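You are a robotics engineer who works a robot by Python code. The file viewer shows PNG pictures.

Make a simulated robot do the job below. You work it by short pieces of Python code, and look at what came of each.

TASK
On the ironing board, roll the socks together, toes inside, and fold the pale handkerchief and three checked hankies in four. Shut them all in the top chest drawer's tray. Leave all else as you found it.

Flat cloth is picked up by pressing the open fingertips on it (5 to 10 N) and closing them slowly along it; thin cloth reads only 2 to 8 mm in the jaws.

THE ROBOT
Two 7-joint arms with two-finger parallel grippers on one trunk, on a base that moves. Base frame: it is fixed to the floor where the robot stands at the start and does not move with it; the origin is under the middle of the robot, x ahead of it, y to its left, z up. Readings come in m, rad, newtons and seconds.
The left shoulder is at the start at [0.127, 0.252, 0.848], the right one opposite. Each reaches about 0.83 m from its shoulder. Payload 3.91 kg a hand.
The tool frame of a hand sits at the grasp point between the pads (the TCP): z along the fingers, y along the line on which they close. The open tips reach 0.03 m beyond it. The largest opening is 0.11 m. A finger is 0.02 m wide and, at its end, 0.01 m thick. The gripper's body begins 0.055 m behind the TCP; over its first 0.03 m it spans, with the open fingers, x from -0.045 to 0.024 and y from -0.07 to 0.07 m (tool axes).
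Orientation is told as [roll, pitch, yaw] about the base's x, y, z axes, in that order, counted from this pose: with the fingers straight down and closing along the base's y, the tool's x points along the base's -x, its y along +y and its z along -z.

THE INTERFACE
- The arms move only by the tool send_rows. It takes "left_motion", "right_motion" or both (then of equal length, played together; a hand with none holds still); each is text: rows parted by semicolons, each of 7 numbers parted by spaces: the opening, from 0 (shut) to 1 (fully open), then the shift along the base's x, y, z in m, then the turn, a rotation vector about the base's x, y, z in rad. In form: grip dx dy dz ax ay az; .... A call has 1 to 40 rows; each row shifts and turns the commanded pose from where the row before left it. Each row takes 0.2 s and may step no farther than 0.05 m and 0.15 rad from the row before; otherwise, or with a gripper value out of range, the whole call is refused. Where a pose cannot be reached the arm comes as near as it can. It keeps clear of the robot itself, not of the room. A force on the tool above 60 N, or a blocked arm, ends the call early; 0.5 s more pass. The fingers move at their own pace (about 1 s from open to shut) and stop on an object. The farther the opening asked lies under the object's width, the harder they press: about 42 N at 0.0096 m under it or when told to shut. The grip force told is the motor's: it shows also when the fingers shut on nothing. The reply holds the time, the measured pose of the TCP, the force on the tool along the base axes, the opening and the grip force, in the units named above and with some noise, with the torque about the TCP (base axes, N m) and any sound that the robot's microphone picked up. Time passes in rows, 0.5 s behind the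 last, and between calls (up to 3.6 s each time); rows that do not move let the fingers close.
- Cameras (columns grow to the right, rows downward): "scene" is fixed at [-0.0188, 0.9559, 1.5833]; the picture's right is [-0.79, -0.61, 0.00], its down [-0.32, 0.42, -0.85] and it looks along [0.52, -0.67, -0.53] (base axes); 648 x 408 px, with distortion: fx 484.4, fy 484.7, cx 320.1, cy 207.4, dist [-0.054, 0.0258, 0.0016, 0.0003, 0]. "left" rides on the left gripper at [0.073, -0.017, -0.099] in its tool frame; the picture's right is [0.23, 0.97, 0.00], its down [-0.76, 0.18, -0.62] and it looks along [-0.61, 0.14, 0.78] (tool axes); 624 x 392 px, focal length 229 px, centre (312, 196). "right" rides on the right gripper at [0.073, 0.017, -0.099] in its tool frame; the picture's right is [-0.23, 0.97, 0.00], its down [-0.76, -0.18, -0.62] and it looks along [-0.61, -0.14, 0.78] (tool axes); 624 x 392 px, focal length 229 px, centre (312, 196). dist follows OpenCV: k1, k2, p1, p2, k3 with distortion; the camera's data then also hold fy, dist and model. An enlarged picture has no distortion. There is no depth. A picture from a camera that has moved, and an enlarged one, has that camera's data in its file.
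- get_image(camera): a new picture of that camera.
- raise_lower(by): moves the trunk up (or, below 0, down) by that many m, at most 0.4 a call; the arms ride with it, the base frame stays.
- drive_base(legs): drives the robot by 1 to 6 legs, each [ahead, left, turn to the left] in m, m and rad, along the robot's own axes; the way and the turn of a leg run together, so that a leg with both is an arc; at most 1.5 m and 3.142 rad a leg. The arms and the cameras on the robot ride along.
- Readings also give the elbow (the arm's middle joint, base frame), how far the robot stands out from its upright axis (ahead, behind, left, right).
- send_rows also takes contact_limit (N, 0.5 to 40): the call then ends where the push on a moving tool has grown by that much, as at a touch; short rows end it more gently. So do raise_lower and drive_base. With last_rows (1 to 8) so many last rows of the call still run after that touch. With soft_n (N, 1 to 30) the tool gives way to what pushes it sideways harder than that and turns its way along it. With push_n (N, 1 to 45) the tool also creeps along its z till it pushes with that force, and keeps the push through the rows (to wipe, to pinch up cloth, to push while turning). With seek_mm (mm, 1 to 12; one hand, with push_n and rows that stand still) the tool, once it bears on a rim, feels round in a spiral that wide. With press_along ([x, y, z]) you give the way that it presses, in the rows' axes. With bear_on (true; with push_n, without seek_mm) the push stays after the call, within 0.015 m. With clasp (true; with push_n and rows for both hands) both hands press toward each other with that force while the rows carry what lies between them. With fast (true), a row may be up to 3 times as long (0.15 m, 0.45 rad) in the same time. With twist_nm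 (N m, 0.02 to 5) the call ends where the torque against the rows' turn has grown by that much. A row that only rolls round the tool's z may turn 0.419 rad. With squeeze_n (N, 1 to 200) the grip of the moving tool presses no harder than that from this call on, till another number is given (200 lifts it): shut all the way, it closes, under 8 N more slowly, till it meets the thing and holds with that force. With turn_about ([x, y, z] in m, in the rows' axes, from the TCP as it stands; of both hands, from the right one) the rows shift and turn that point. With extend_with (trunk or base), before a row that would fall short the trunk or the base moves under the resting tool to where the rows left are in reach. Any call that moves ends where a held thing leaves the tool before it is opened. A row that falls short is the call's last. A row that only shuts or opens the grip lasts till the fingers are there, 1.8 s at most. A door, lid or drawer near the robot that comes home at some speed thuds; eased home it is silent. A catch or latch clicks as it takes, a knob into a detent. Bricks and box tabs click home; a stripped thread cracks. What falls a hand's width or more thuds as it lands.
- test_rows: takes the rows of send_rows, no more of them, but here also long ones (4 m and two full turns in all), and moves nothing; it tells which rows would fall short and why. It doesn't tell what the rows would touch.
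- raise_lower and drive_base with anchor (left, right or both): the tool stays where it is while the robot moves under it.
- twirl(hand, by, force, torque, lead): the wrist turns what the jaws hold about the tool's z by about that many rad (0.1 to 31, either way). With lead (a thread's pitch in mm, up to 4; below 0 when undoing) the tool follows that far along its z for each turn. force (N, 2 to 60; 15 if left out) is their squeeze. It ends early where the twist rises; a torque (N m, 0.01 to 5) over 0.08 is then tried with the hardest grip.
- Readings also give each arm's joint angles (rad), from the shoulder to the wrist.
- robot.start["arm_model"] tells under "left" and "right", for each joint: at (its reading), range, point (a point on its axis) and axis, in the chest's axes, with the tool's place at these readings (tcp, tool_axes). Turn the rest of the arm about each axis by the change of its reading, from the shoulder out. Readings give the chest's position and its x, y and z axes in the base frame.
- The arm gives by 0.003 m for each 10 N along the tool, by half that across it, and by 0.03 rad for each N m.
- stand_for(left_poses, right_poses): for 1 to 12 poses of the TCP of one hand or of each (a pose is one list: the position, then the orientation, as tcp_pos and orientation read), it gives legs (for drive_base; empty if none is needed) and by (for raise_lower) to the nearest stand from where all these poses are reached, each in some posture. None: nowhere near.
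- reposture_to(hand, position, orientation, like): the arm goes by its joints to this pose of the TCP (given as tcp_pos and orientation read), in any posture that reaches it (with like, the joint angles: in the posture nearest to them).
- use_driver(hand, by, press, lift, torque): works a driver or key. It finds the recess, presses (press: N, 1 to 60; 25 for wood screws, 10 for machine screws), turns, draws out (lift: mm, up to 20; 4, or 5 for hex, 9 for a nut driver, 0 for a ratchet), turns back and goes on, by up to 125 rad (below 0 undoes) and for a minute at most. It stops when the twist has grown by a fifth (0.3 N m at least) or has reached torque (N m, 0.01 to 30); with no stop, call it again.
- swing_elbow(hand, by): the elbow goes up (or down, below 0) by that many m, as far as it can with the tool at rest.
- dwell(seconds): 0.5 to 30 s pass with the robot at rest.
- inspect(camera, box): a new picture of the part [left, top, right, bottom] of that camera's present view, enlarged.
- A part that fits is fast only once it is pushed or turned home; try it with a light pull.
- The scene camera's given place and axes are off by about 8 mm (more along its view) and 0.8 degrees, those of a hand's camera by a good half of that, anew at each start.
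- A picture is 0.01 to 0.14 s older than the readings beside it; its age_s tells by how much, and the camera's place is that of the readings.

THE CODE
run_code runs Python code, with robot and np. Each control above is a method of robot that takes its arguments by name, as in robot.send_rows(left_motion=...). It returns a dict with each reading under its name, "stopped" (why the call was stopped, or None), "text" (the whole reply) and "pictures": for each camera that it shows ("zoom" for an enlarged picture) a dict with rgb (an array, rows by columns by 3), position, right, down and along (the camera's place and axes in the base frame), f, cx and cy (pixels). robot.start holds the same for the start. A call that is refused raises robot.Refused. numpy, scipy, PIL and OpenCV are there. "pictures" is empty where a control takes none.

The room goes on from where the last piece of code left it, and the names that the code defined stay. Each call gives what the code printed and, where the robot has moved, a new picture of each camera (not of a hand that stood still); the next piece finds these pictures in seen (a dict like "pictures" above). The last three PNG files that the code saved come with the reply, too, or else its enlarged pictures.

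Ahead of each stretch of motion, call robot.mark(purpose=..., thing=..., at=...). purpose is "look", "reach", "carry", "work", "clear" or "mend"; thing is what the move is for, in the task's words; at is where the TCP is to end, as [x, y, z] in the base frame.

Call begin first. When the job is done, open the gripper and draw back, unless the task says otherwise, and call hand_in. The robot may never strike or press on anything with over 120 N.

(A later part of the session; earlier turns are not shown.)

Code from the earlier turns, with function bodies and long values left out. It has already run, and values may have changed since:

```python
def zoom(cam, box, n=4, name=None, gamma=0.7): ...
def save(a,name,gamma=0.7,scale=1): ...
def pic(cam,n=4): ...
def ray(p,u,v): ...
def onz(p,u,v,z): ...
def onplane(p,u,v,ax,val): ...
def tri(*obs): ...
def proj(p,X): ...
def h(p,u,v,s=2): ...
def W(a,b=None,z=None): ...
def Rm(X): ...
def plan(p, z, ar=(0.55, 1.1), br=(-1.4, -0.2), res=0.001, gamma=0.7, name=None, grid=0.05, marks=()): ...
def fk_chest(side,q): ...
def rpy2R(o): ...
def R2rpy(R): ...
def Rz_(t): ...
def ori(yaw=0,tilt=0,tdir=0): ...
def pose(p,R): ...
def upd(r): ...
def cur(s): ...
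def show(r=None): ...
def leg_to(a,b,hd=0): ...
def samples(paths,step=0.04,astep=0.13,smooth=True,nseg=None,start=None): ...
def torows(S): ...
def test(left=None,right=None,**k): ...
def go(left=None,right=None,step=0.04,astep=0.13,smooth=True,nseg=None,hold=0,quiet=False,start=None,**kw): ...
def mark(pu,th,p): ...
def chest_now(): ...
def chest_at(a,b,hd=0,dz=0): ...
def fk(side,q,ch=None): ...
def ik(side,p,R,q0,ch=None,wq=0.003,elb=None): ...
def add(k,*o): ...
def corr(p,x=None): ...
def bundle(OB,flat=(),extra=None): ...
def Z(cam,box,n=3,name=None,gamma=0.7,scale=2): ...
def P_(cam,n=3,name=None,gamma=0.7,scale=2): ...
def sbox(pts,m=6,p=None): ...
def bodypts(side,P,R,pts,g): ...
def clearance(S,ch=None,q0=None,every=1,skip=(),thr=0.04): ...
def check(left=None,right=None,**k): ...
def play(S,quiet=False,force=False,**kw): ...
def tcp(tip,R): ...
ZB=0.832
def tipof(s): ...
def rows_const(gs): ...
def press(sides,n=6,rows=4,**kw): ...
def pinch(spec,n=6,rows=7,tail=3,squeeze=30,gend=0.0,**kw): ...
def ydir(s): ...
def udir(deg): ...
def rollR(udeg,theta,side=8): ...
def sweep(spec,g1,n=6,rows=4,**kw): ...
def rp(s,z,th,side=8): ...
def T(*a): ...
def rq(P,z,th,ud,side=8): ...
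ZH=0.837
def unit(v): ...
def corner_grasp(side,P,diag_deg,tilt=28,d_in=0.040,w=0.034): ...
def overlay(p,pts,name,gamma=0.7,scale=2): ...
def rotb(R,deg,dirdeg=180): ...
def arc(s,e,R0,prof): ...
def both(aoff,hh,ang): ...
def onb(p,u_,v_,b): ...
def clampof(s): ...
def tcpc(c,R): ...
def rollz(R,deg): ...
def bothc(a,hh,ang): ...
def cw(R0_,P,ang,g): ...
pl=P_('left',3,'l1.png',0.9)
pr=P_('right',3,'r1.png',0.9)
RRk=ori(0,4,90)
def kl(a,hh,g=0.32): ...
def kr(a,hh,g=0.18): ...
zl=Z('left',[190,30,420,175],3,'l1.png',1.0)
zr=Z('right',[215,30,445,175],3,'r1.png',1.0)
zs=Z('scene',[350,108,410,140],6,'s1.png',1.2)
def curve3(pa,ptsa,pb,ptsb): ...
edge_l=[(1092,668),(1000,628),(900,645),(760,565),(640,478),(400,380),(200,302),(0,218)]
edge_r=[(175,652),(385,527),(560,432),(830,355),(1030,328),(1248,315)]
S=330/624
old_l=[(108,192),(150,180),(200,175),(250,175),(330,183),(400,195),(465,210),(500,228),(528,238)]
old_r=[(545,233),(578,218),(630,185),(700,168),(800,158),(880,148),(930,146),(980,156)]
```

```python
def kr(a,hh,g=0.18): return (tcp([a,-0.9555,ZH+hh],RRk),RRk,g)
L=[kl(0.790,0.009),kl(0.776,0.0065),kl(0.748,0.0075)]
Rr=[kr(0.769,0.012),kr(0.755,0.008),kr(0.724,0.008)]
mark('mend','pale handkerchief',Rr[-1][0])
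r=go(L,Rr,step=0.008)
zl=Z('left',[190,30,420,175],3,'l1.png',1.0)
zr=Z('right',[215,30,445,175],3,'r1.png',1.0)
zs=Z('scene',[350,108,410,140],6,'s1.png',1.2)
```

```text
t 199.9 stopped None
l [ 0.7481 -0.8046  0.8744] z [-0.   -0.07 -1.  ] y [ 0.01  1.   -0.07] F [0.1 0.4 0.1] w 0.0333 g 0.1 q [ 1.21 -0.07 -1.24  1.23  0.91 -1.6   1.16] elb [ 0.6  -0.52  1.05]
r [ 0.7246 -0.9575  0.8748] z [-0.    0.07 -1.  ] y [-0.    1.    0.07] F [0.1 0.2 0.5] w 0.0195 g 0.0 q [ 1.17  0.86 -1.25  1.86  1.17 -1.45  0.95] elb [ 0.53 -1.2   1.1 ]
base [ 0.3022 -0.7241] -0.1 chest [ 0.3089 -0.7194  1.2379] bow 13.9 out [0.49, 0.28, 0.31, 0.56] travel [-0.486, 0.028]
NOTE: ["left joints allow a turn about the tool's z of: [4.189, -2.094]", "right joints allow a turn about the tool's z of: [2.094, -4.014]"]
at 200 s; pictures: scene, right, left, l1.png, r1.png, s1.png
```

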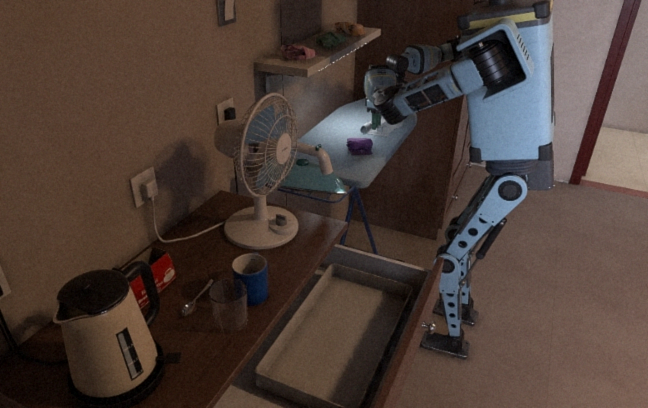

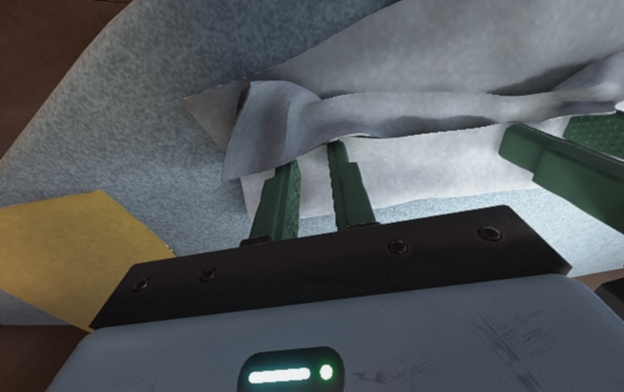

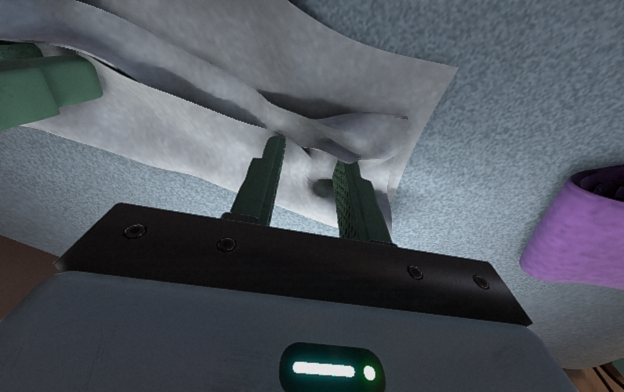

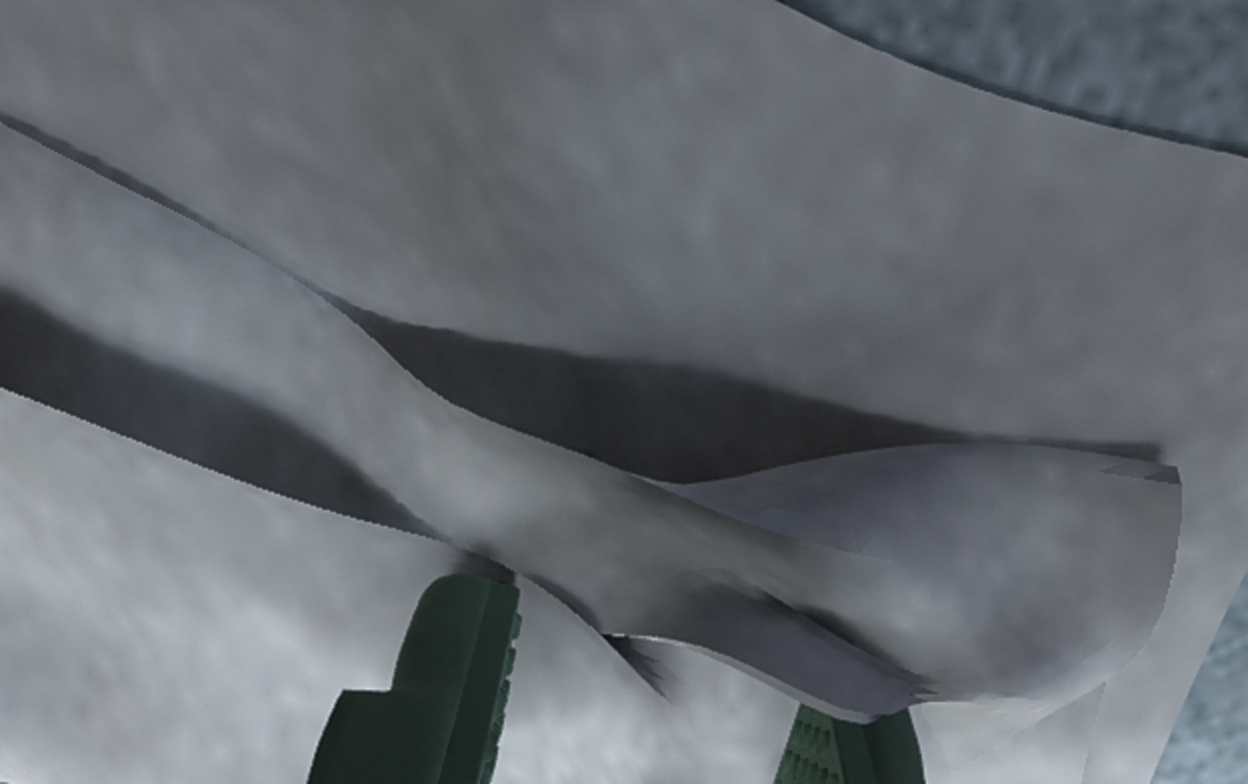

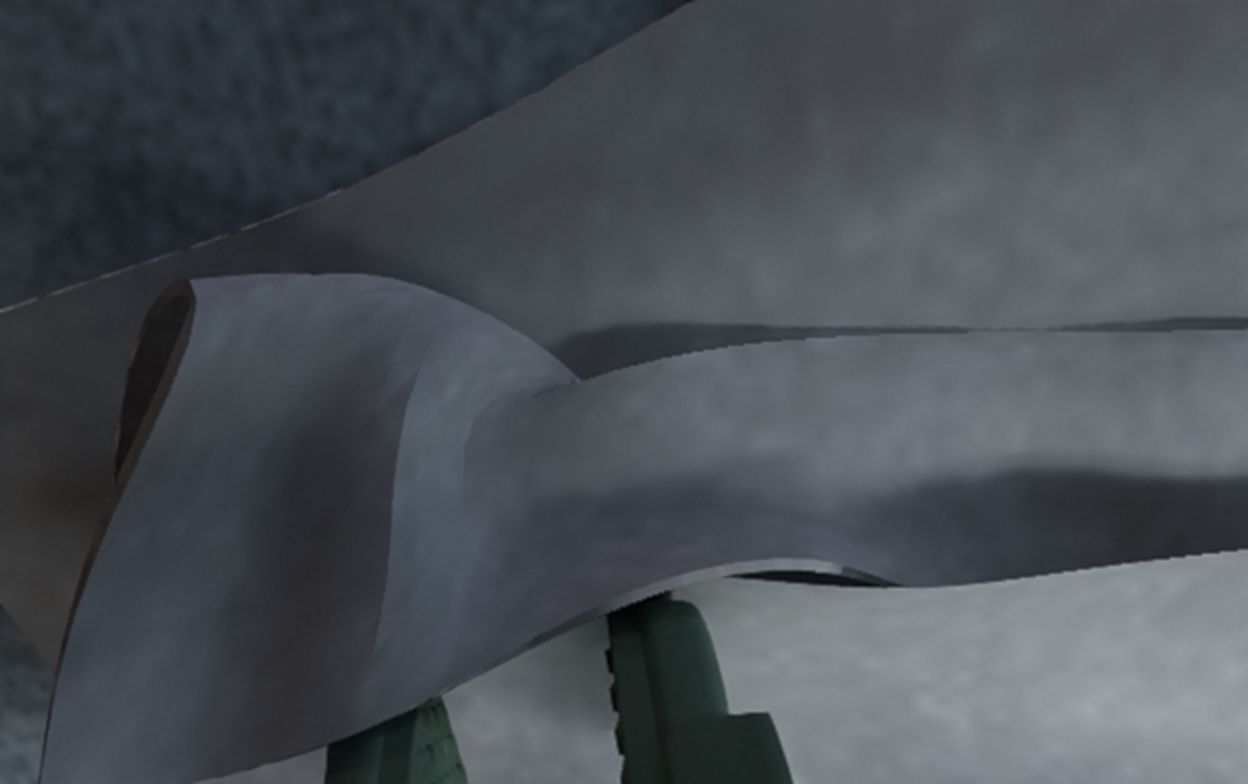

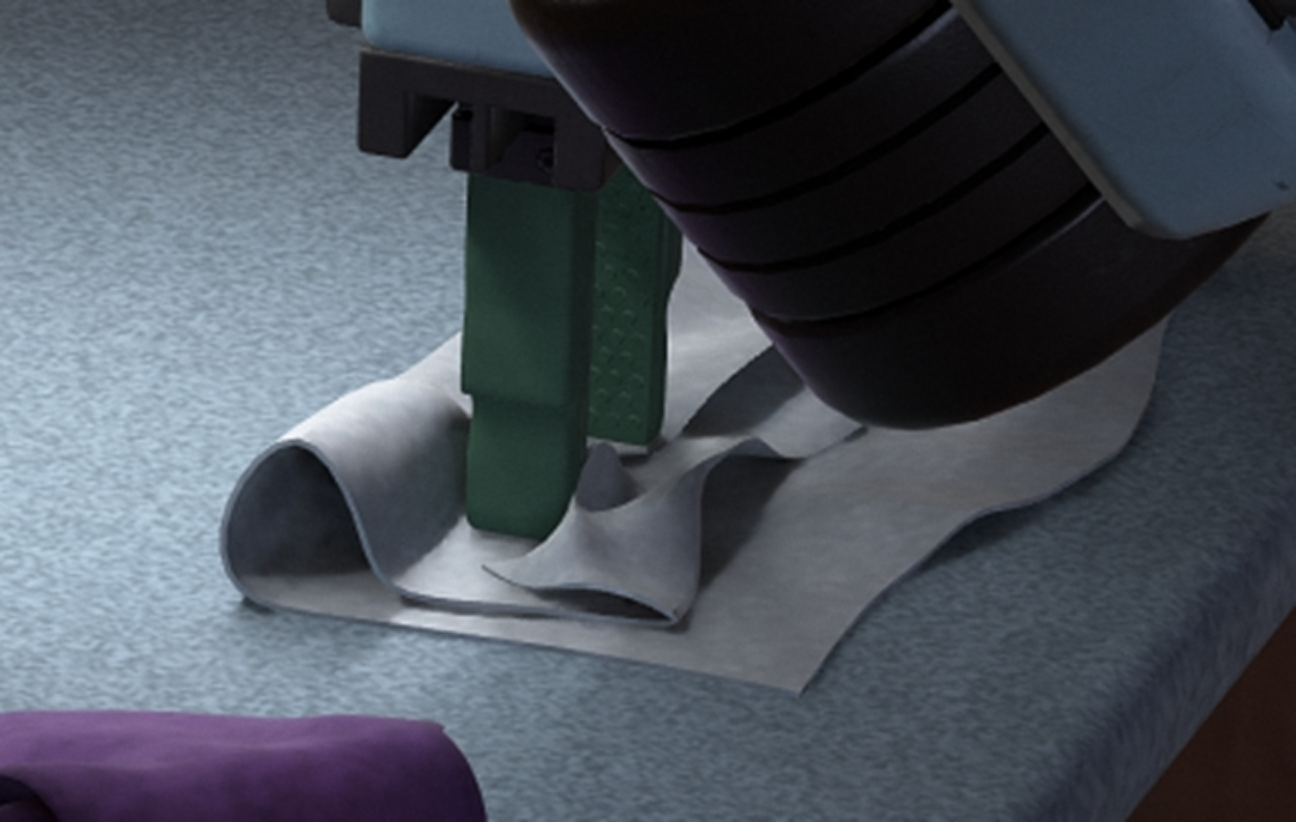

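```python
pl=P_('left',3,'l1.png',0.8);pr=P_('right',3,'r1.png',0.8)
zl2=Z('right',[480,30,624,120],3,'s1.png',0.9)
print('apex L',T(h(zs,603,445),h(zl,865,718)))
print('corner L',Rm(onz(zs,483/2,567/2,ZB+0.012)))
print('curl L',T(h(zs,680,622),h(zl,1180,470)))
```

```text
apex L (array([ 0.7326, -0.7882,  0.8591]), [0.0027, 0.0027])
corner L [ 0.7409 -0.756   0.844 ]
curl L (array([ 0.7067, -0.7611,  0.8385]), [0.002, 0.002])
at 200 s; pictures: l1.png, r1.png, s1.png
```

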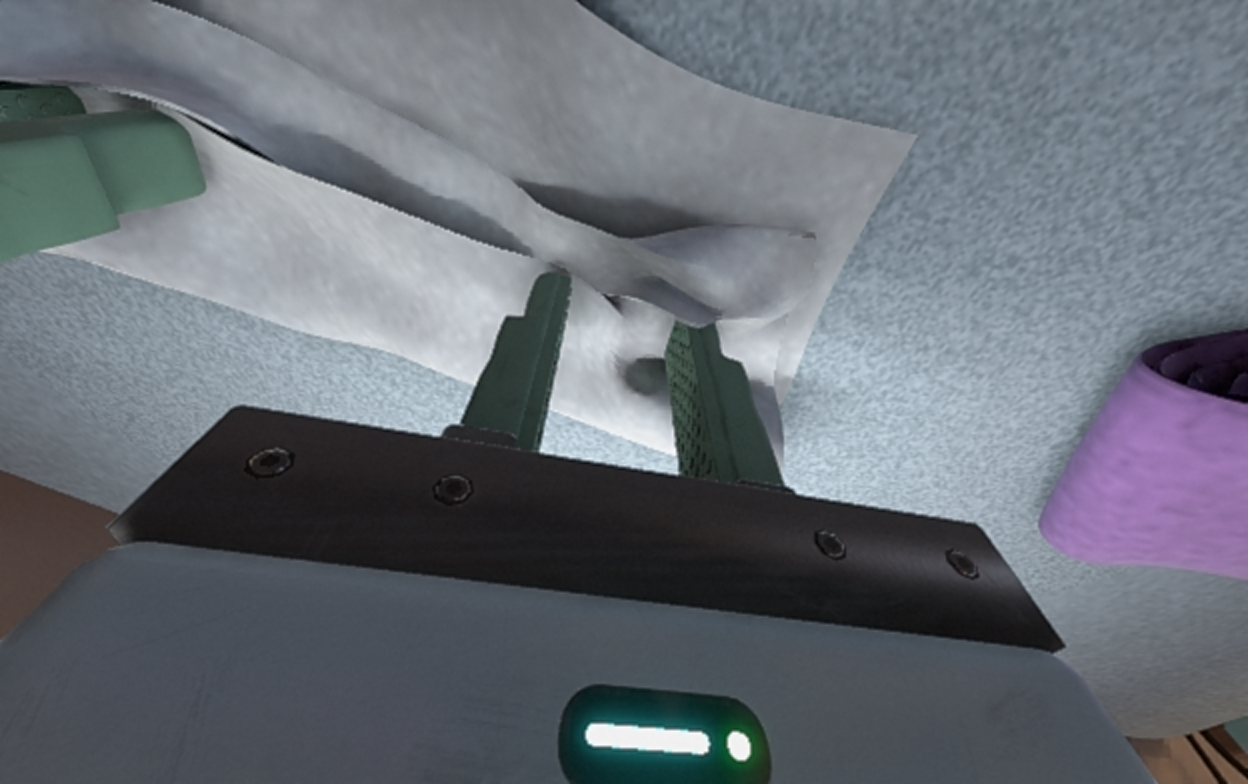

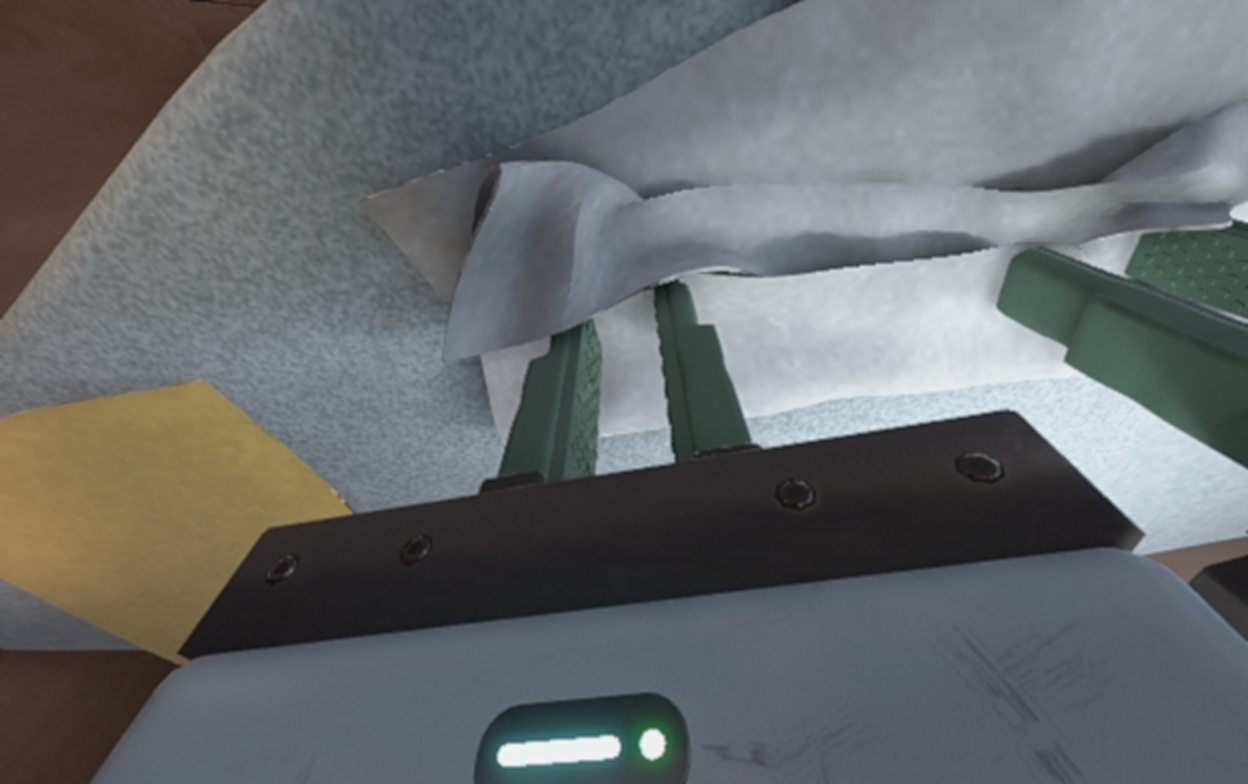

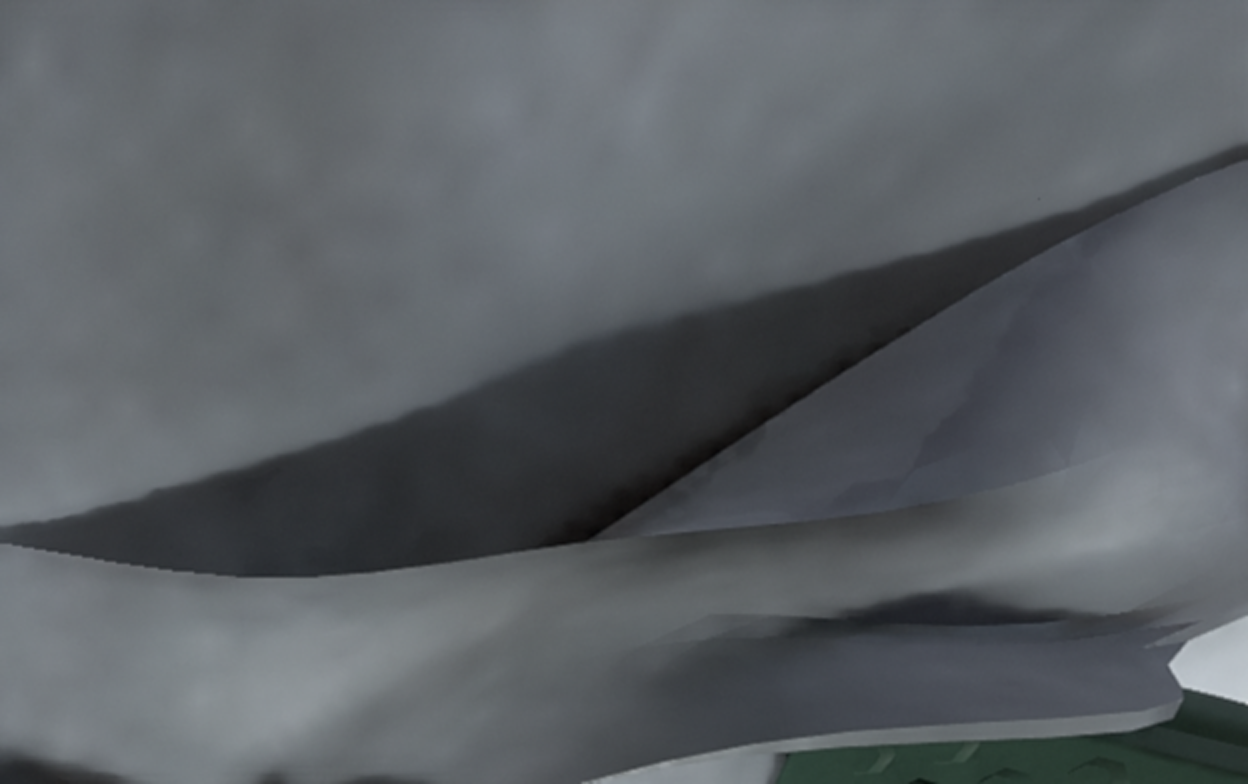

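```python
zl_old,zr_old,pl_old,pr_old=zl,zr,pl,pr
RG=ori(0,18,0)
RL1=ori(0,6,-40);RR1=ori(0,6,40)
L=[(tcp([0.752,-0.803,ZH+0.035],RL1),RL1,0.34),(tcp([0.728,-0.787,ZH+0.045],RG),RG,0.36)]
Rr=[(tcp([0.729,-0.957,ZH+0.04],RR1),RR1,0.25),(tcp([0.705,-0.968,ZH+0.05],RG),RG,0.38)]
mark('mend','pale handkerchief',Rr[-1][0])
r=go(L,Rr,step=0.015)
zl=Z('left',[215,30,445,175],3,'l1.png',1.0)
zr=Z('right',[200,30,430,175],3,'r1.png',1.0)
zs=Z('scene',[350,108,410,140],6,'s1.png',1.2)
```

```text
t 201.6 stopped None
l [ 0.7188 -0.7873  0.9108] z [ 0.31  0.   -0.95] y [-0.  1.  0.] F [ 0.3  0.4 -0.1] w 0.0384 g 0.1 q [ 1.22  0.03 -1.36  1.63  0.66 -1.72  1.42] elb [ 0.61 -0.49  1.05]
r [ 0.6952 -0.9672  0.9154] z [ 0.31  0.   -0.95] y [-0.  1.  0.] F [-0.1 -0.3  0.5] w 0.0413 g 0.0 q [ 1.12  1.02 -1.25  2.23  0.83 -1.43  1.18] elb [ 0.49 -1.24  1.11]
base [ 0.3022 -0.7241] -0.1 chest [ 0.3088 -0.7193  1.2379] bow 13.9 out [0.44, 0.28, 0.31, 0.59] travel [-0.486, 0.028]
NOTE: ["left joints allow a turn about the tool's z of: [4.887, -2.094]", "right joints allow a turn about the tool's z of: [3.142, -4.712]"]
at 202 s; pictures: scene, right, left, l1.png, r1.png, s1.png
```

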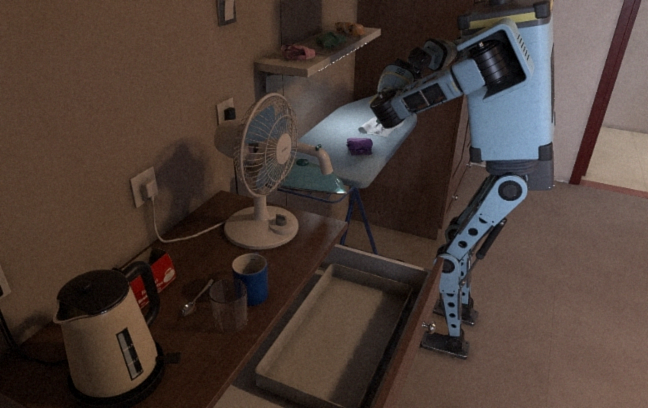

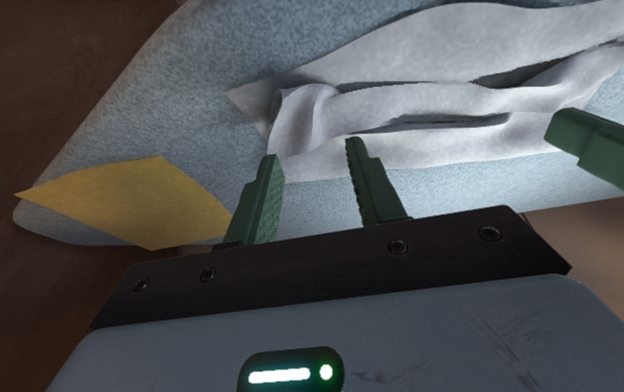

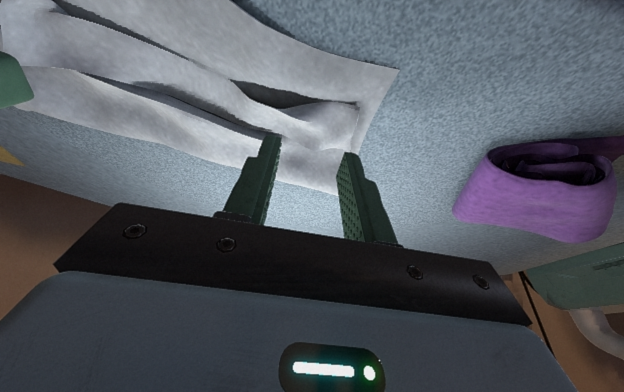

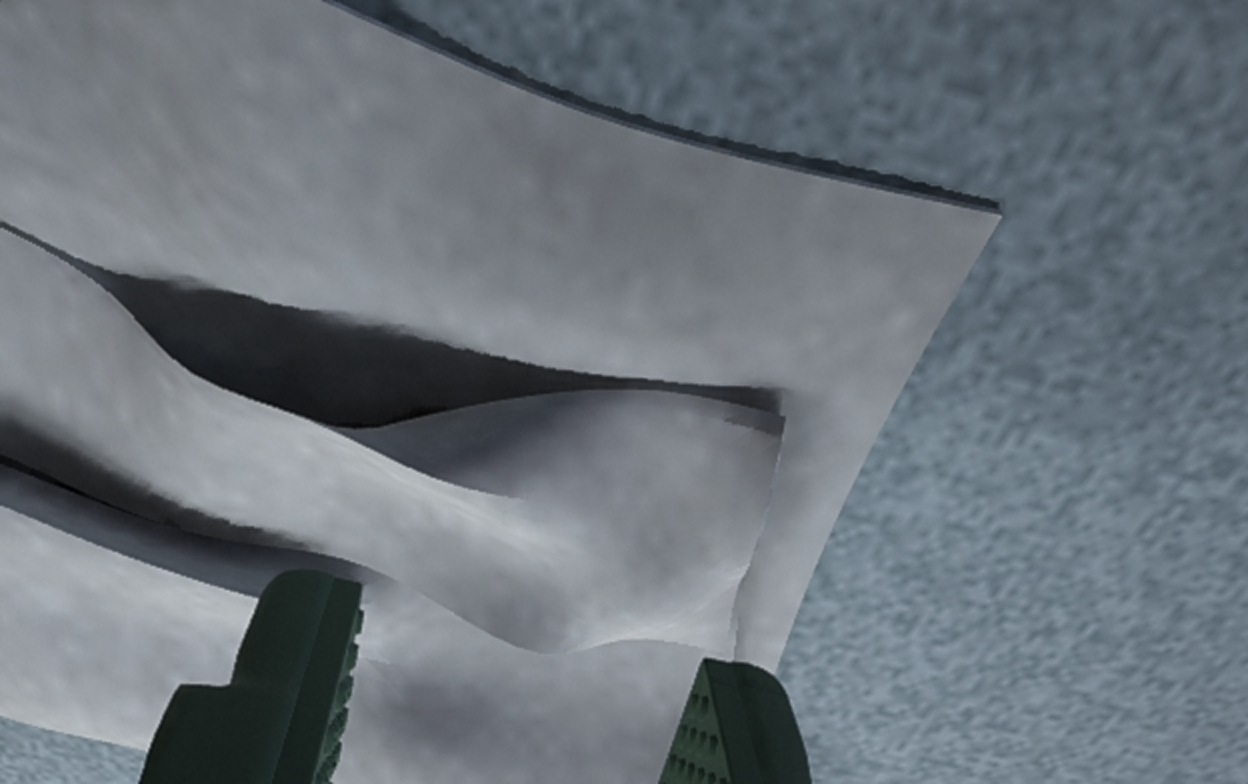

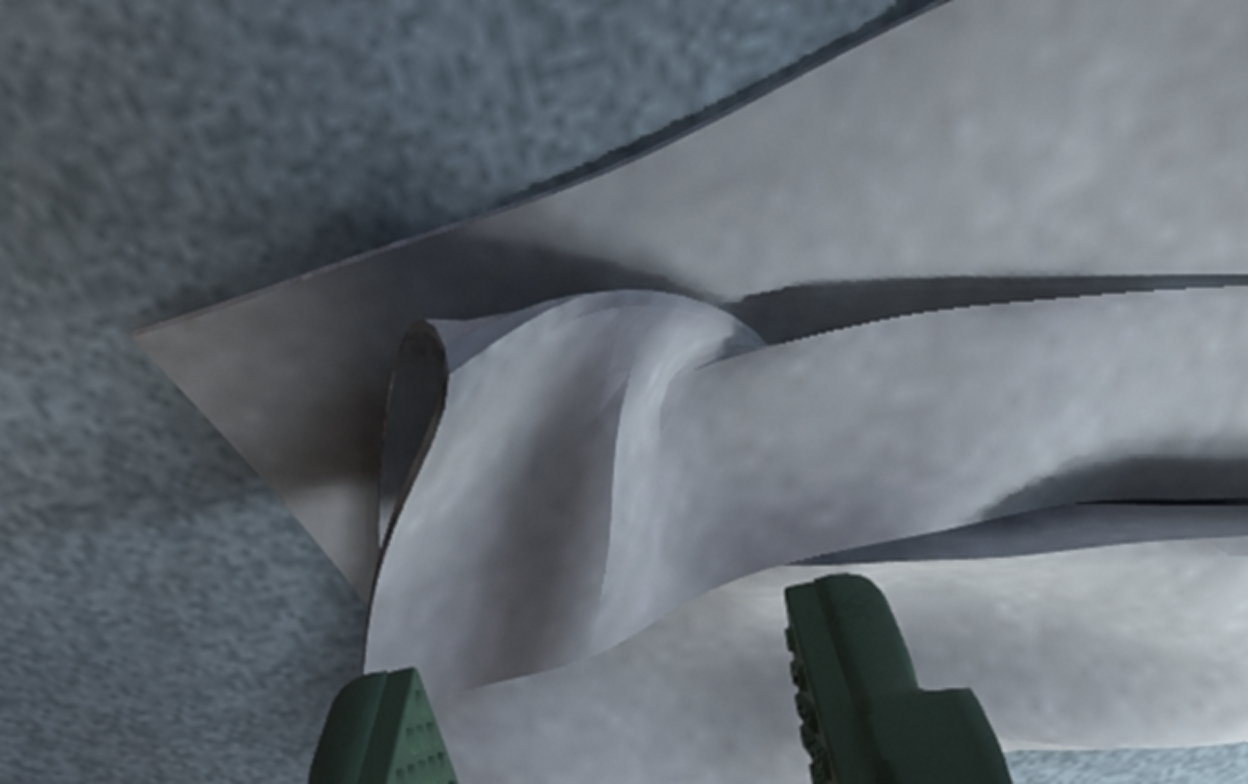

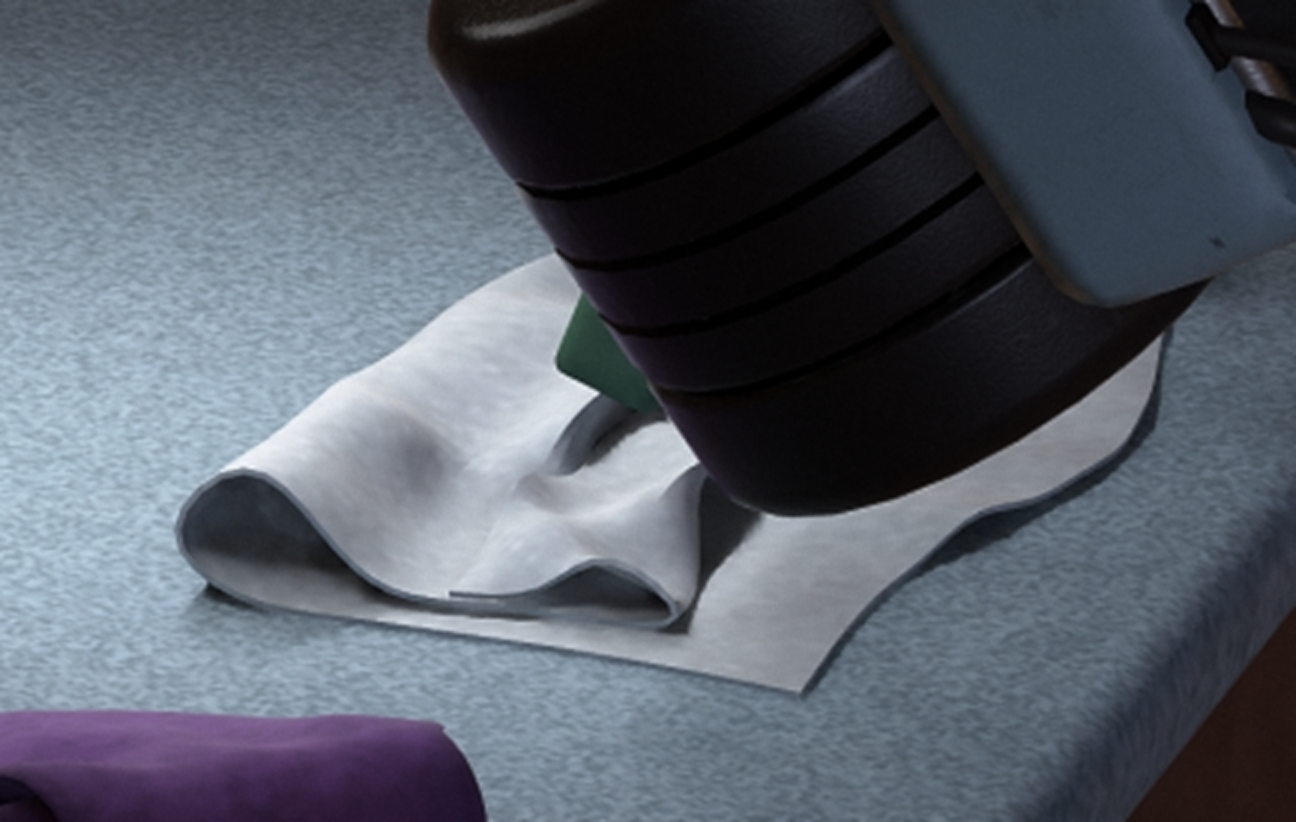

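```python
zl2=Z('left',[0,0,130,82],4,'l1.png',0.9)
print('peak L',T(h(zs,525,483),h(zl,548,653)))
print('corner L',T(h(zs,450,595),h(zl,735,660)))
print('curl L',T(h(zs,675,622),h(zl,783,420)))
for hh in (0.015,0.025):
    print(hh,[np.round(Rm(onz(zr,u/2,v/2,ZH+hh)),3) for u,v in [(600,650),(610,520),(625,390),(640,292),(365,690),(425,325),(790,565)]])
```

```text
peak L (array([ 0.7446, -0.7831,  0.8519]), [0.0025, 0.0025])
corner L (array([ 0.748 , -0.753 ,  0.8408]), [0.0028, 0.0028])
curl L (array([ 0.7079, -0.7617,  0.839 ]), [0.0025, 0.0025])
0.015 [array([ 0.729, -0.969,  0.852]), array([ 0.706, -0.963,  0.852]), array([ 0.688, -0.957,  0.852]), array([ 0.677, -0.953,  0.852]), array([ 0.726, -1.004,  0.852]), array([ 0.674, -0.977,  0.852]), array([ 0.721, -0.94 ,  0.852])]
0.025 [array([ 0.719, -0.968,  0.862]), array([ 0.698, -0.962,  0.862]), array([ 0.681, -0.956,  0.862]), array([ 0.671, -0.953,  0.862]), array([ 0.717, -1.   ,  0.862]), array([ 0.668, -0.975,  0.862]), array([ 0.711, -0.941,  0.862])]
at 202 s; pictures: l1.png
```

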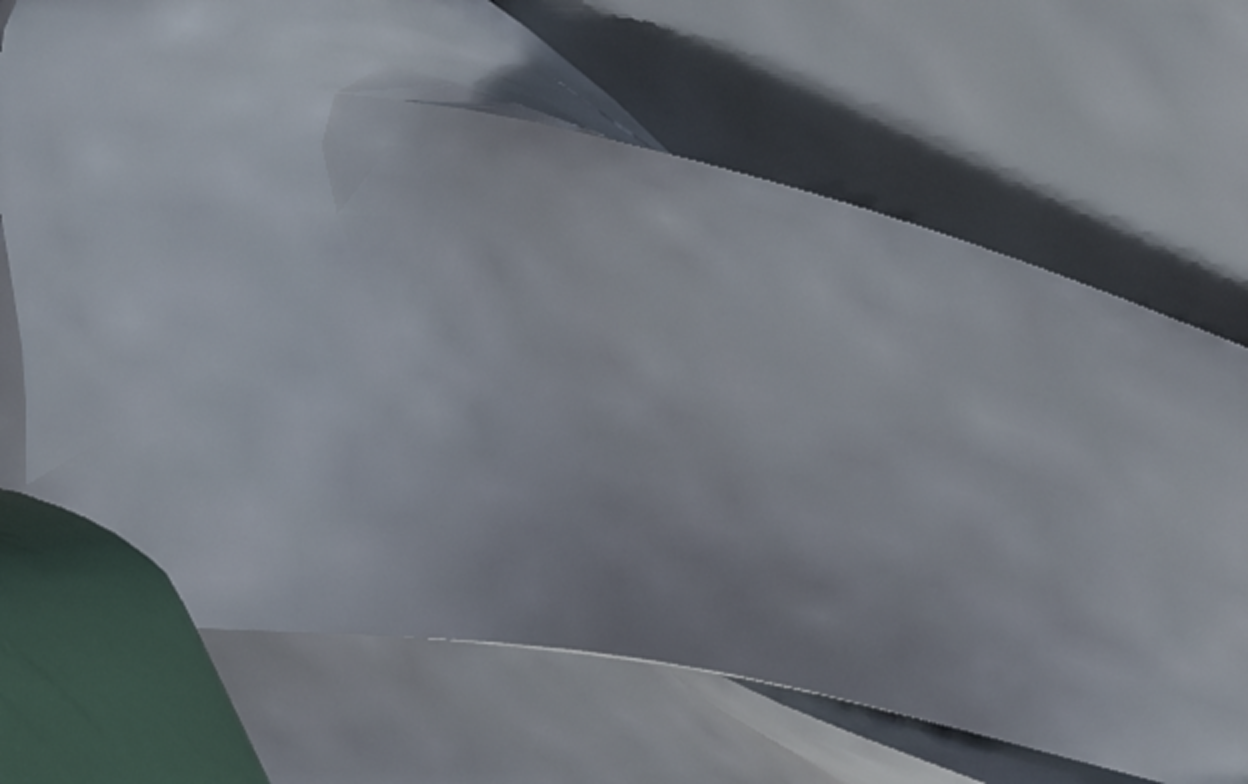

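```python
RG=ori(0,12,0)
L=[(tcp([0.738,-0.781,ZH+0.02],RG),RG,0.35),(tcp([0.739,-0.781,ZH+0.0068],RG),RG,0.35)]
Rr=[(tcp([0.713,-0.968,ZH+0.028],RG),RG,0.36),(tcp([0.714,-0.968,ZH+0.0095],RG),RG,0.36)]
mark('mend','pale handkerchief',Rr[-1][0])
r=go(L,Rr,step=[0.015,0.008],quiet=True)
r=go([(None,None,0.0)],[(None,None,0.0)],nseg=[6],hold=2,squeeze_n=30)
zl=Z('left',[215,60,445,205],3,'l1.png',1.0)
zr=Z('right',[200,60,430,205],3,'r1.png',1.0)
zs=Z('scene',[350,108,410,140],6,'s1.png',1.2)
```

```text
t 211.7 stopped None
l [ 0.7313 -0.7849  0.8744] z [ 0.2  -0.02 -0.98] y [-0.    1.   -0.02] F [-0.6 -9.   0.7] w 0.0022 g 25.6 q [ 1.19  0.03 -1.35  1.49  0.73 -1.62  1.33] elb [ 0.6  -0.49  1.04]
r [ 0.7075 -0.9645  0.8765] z [ 0.21  0.02 -0.98] y [-0.    1.    0.02] F [0.7 9.4 1.2] w 0.0026 g 26.1 q [ 1.12  0.95 -1.29  2.07  0.91 -1.38  1.1 ] elb [ 0.5  -1.23  1.1 ]
base [ 0.3022 -0.7241] -0.1 chest [ 0.309  -0.7194  1.2378] bow 13.9 out [0.46, 0.28, 0.31, 0.58] travel [-0.486, 0.028]
NOTE: ["left joints allow a turn about the tool's z of: [4.538, -2.094]", "right joints allow a turn about the tool's z of: [3.142, -4.363]"]
at 212 s; pictures: scene, right, left, l1.png, r1.png, s1.png
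```

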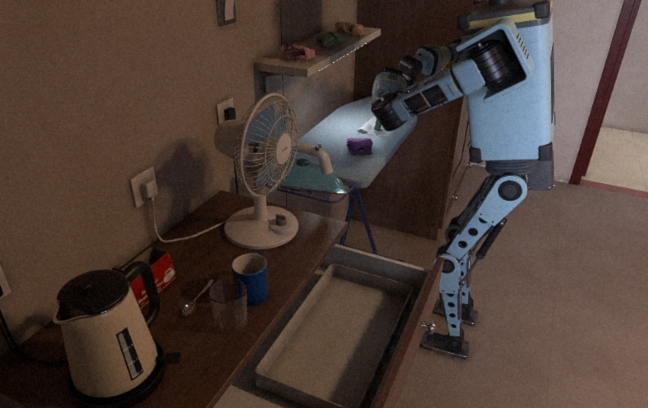

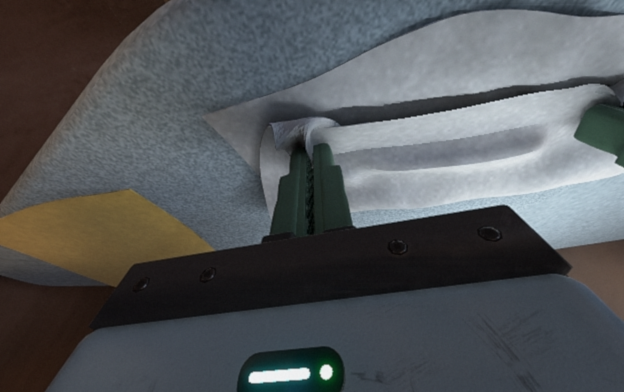

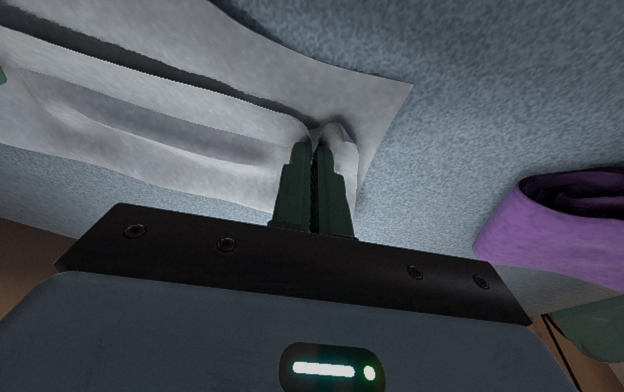

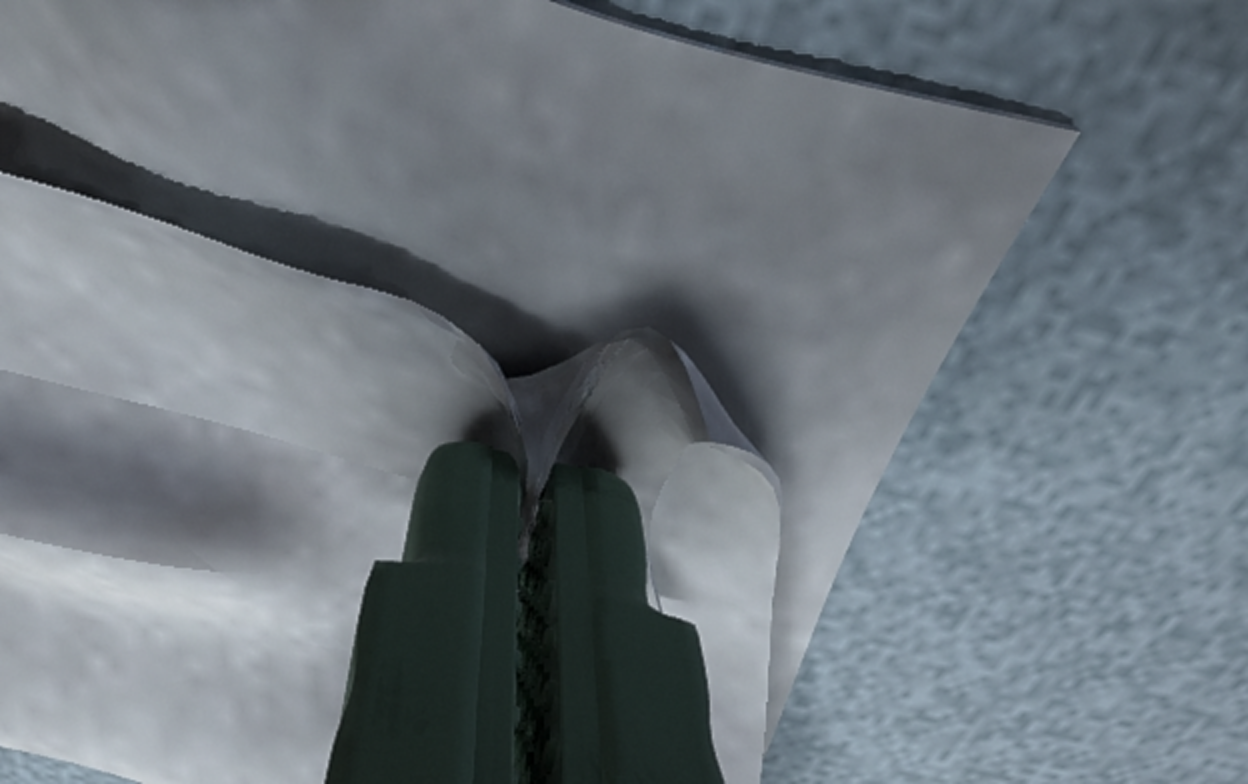

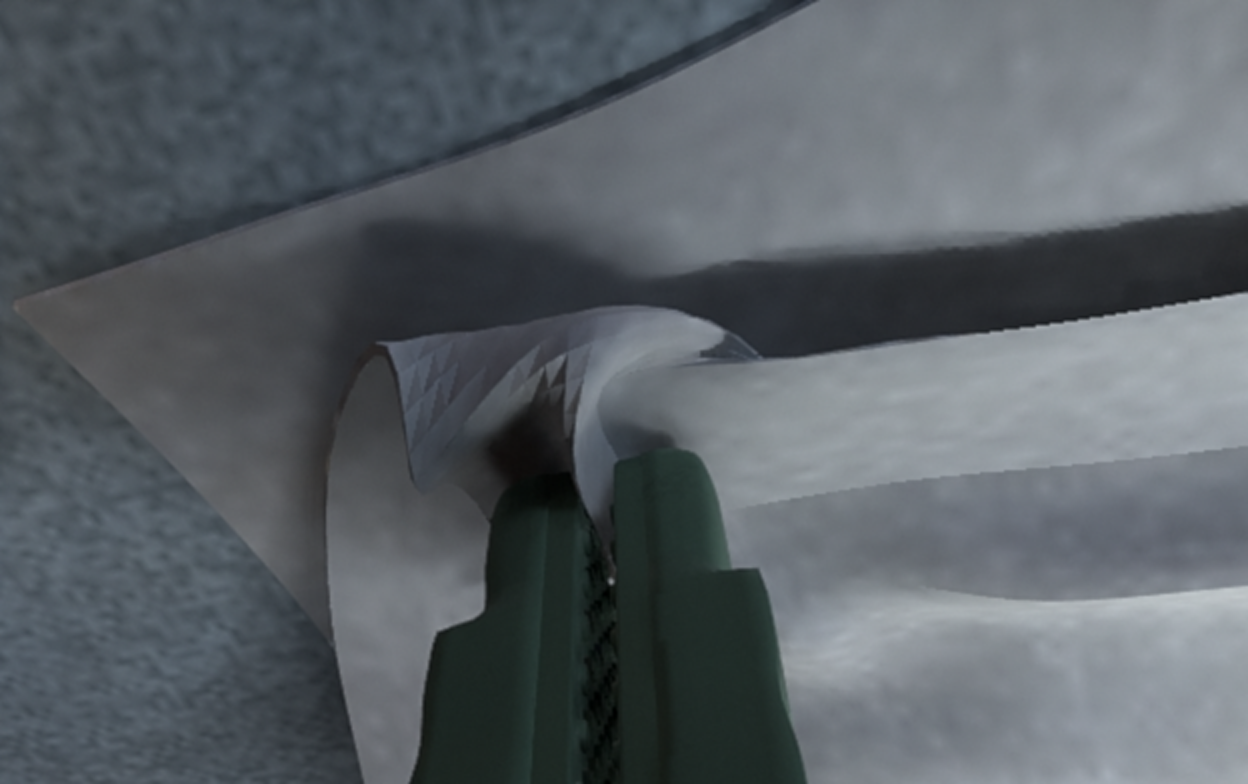

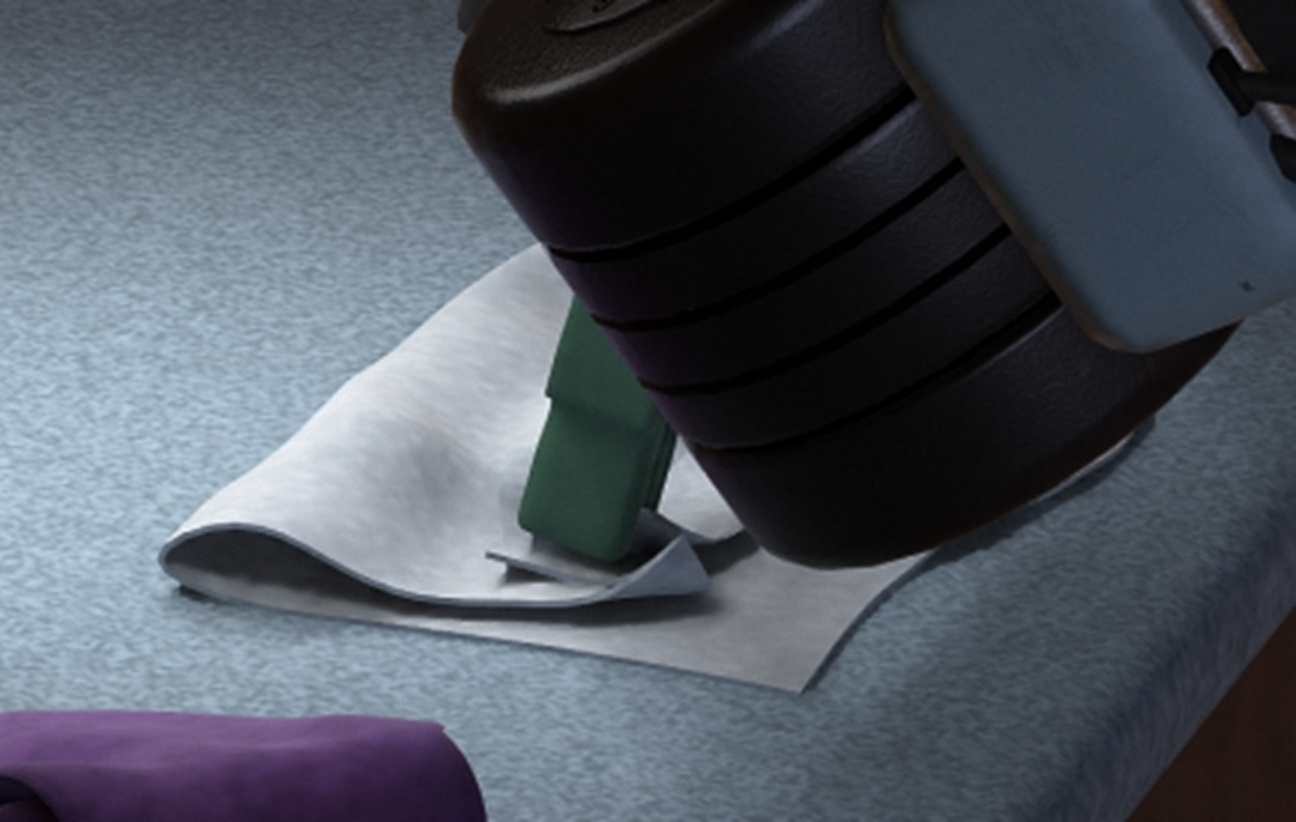

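```python
print(tipof('left'),tipof('right'))
BM=-0.875;HW=0.0875
def two(a,hh,tilt,g=0,hw=None,bm=None,da=0):
    R=ori(0,tilt,0);hw=HW if hw is None else hw;bm=BM if bm is None else bm
    return [(tcp([a+da,bm+hw,ZH+hh],R),R,g),(tcp([a-da,bm-hw,ZH+hh],R),R,g)]
def split(ws): return [w[0] for w in ws],[w[1] for w in ws]
L,Rr=split([two(0.73,0.018,14,da=0.010),two(0.755,0.07,28,da=0.004),two(0.785,0.17,47),two(0.812,0.278,60)])
check(L,Rr,step=[0.008,0.025,0.035,0.03])
L2,R2=split([two(0.785,0.17,47),two(0.812,0.278,60),two(0.775,0.24,60),two(0.70,0.17,55),two(0.635,0.11,50),two(0.67,0.10,40),two(0.74,0.06,25),two(0.785,0.015,12)])
check(L2,R2)
```

```text
[ 0.7374 -0.7855  0.845 ] [ 0.7137 -0.9639  0.8472]
TEST 12 rows: every row is in reach
left ik err 0.0000 q [ 1.58  0.02 -1.39  1.84  0.3  -1.86  1.47] elb [ 0.65 -0.49  1.16]
right ik err 0.0000 q [ 1.36  1.03 -1.09  2.39  0.48 -1.45  1.24] elb [ 0.51 -1.24  1.16]
hands (0.035, 'body', 'body', 12)
near: {}
TEST 23 rows: right hand would fall short: row 11, 12, 13, 14, 15, 16 (row 11: joint 4 at its end (1 is at the shoulder); short by 0.025 m and 0.017 rad; another posture of the arm reaches the last pose; with extend_with the robot looks for a place from which the rows are in reach)
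left ik err 0.0001 q [ 1.44 -0.01 -1.58  1.29  1.   -1.41  1.35] elb [ 0.64 -0.5   1.11]
right ik err 0.0580 q [ 1.11  0.8  -1.14  1.81  0.92 -1.45  0.92] elb [ 0.53 -1.19  1.08]
hands (0.035, 'body', 'body', 16)
near: {}
at 212 s; pictures: scene
```

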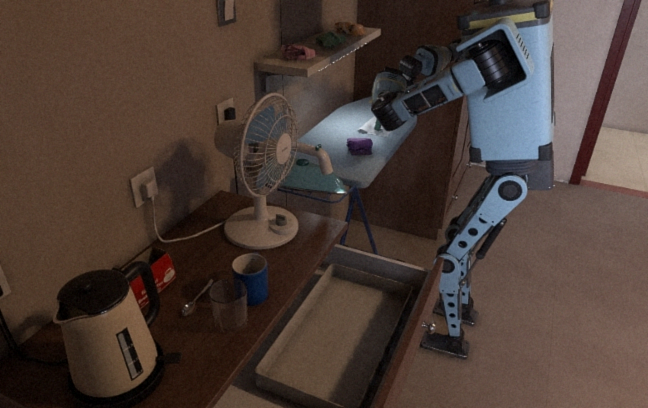

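```python
L,Rr=split([two(0.73,0.018,14,da=0.010),two(0.755,0.07,28,da=0.004),two(0.79,0.17,47,bm=-0.866),two(0.825,0.278,62,bm=-0.855)])
L2,R2=split([two(0.79,0.17,47,bm=-0.866),two(0.825,0.278,62,bm=-0.855)]+[two(*x,bm=-0.855) for x in [(0.79,0.24,58),(0.725,0.17,45),(0.66,0.11,33),(0.69,0.10,30),(0.76,0.06,22),(0.805,0.015,14)]])
check(L2,R2)
mark('work','pale handkerchief',Rr[-1][0])
r=go(L,Rr,step=[0.008,0.025,0.035,0.025])
zs=Z('scene',[320,45,430,160],5,'s1.png',1.0)
pl=P_('left',3,'l1.png',0.8);pr=P_('right',3,'r1.png',0.8)
```

```text
TEST 22 rows: right hand would fall short: row 13, 14, 15 (row 13: joint 4 at its end (1 is at the shoulder); short by 0.011 m and 0.017 rad; another posture of the arm reaches the last pose; with extend_with the robot looks for a place from which the rows are in reach)
left ik err 0.0000 q [ 1.24  0.01 -1.29  1.3   0.72 -1.55  1.17] elb [ 0.61 -0.49  1.06]
right ik err 0.0202 q [ 1.17  0.74 -1.21  1.76  0.9  -1.41  0.96] elb [ 0.55 -1.17  1.08]
hands (0.035, 'body', 'body', 18)
near: {}
t 214.7 stopped None
l [ 0.7998 -0.7663  1.1277] z [ 0.88  0.   -0.47] y [0. 1. 0.] F [ 0.1 -8.2  0.2] w 0.0022 g 25.1 q [ 1.58  0.1  -1.4   1.88  0.28 -1.81  1.46] elb [ 0.65 -0.46  1.16]
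r [ 0.7977 -0.9433  1.1287] z [ 0.88 -0.   -0.48] y [ 0.  1. -0.] F [-0.2  8.5 -0.2] w 0.0026 g 25.8 q [ 1.37  0.95 -1.12  2.35  0.41 -1.48  1.25] elb [ 0.53 -1.23  1.15]
base [ 0.3022 -0.7241] -0.1 chest [ 0.3089 -0.7192  1.238 ] bow 13.9 out [0.53, 0.28, 0.32, 0.58] travel [-0.486, 0.028]
NOTE: ["left joints allow a turn about the tool's z of: [4.014, -2.269]", "right joints allow a turn about the tool's z of: [3.142, -5.061]"]
at 218 s; pictures: scene, right, left, s1.png, l1.png, r1.png
```

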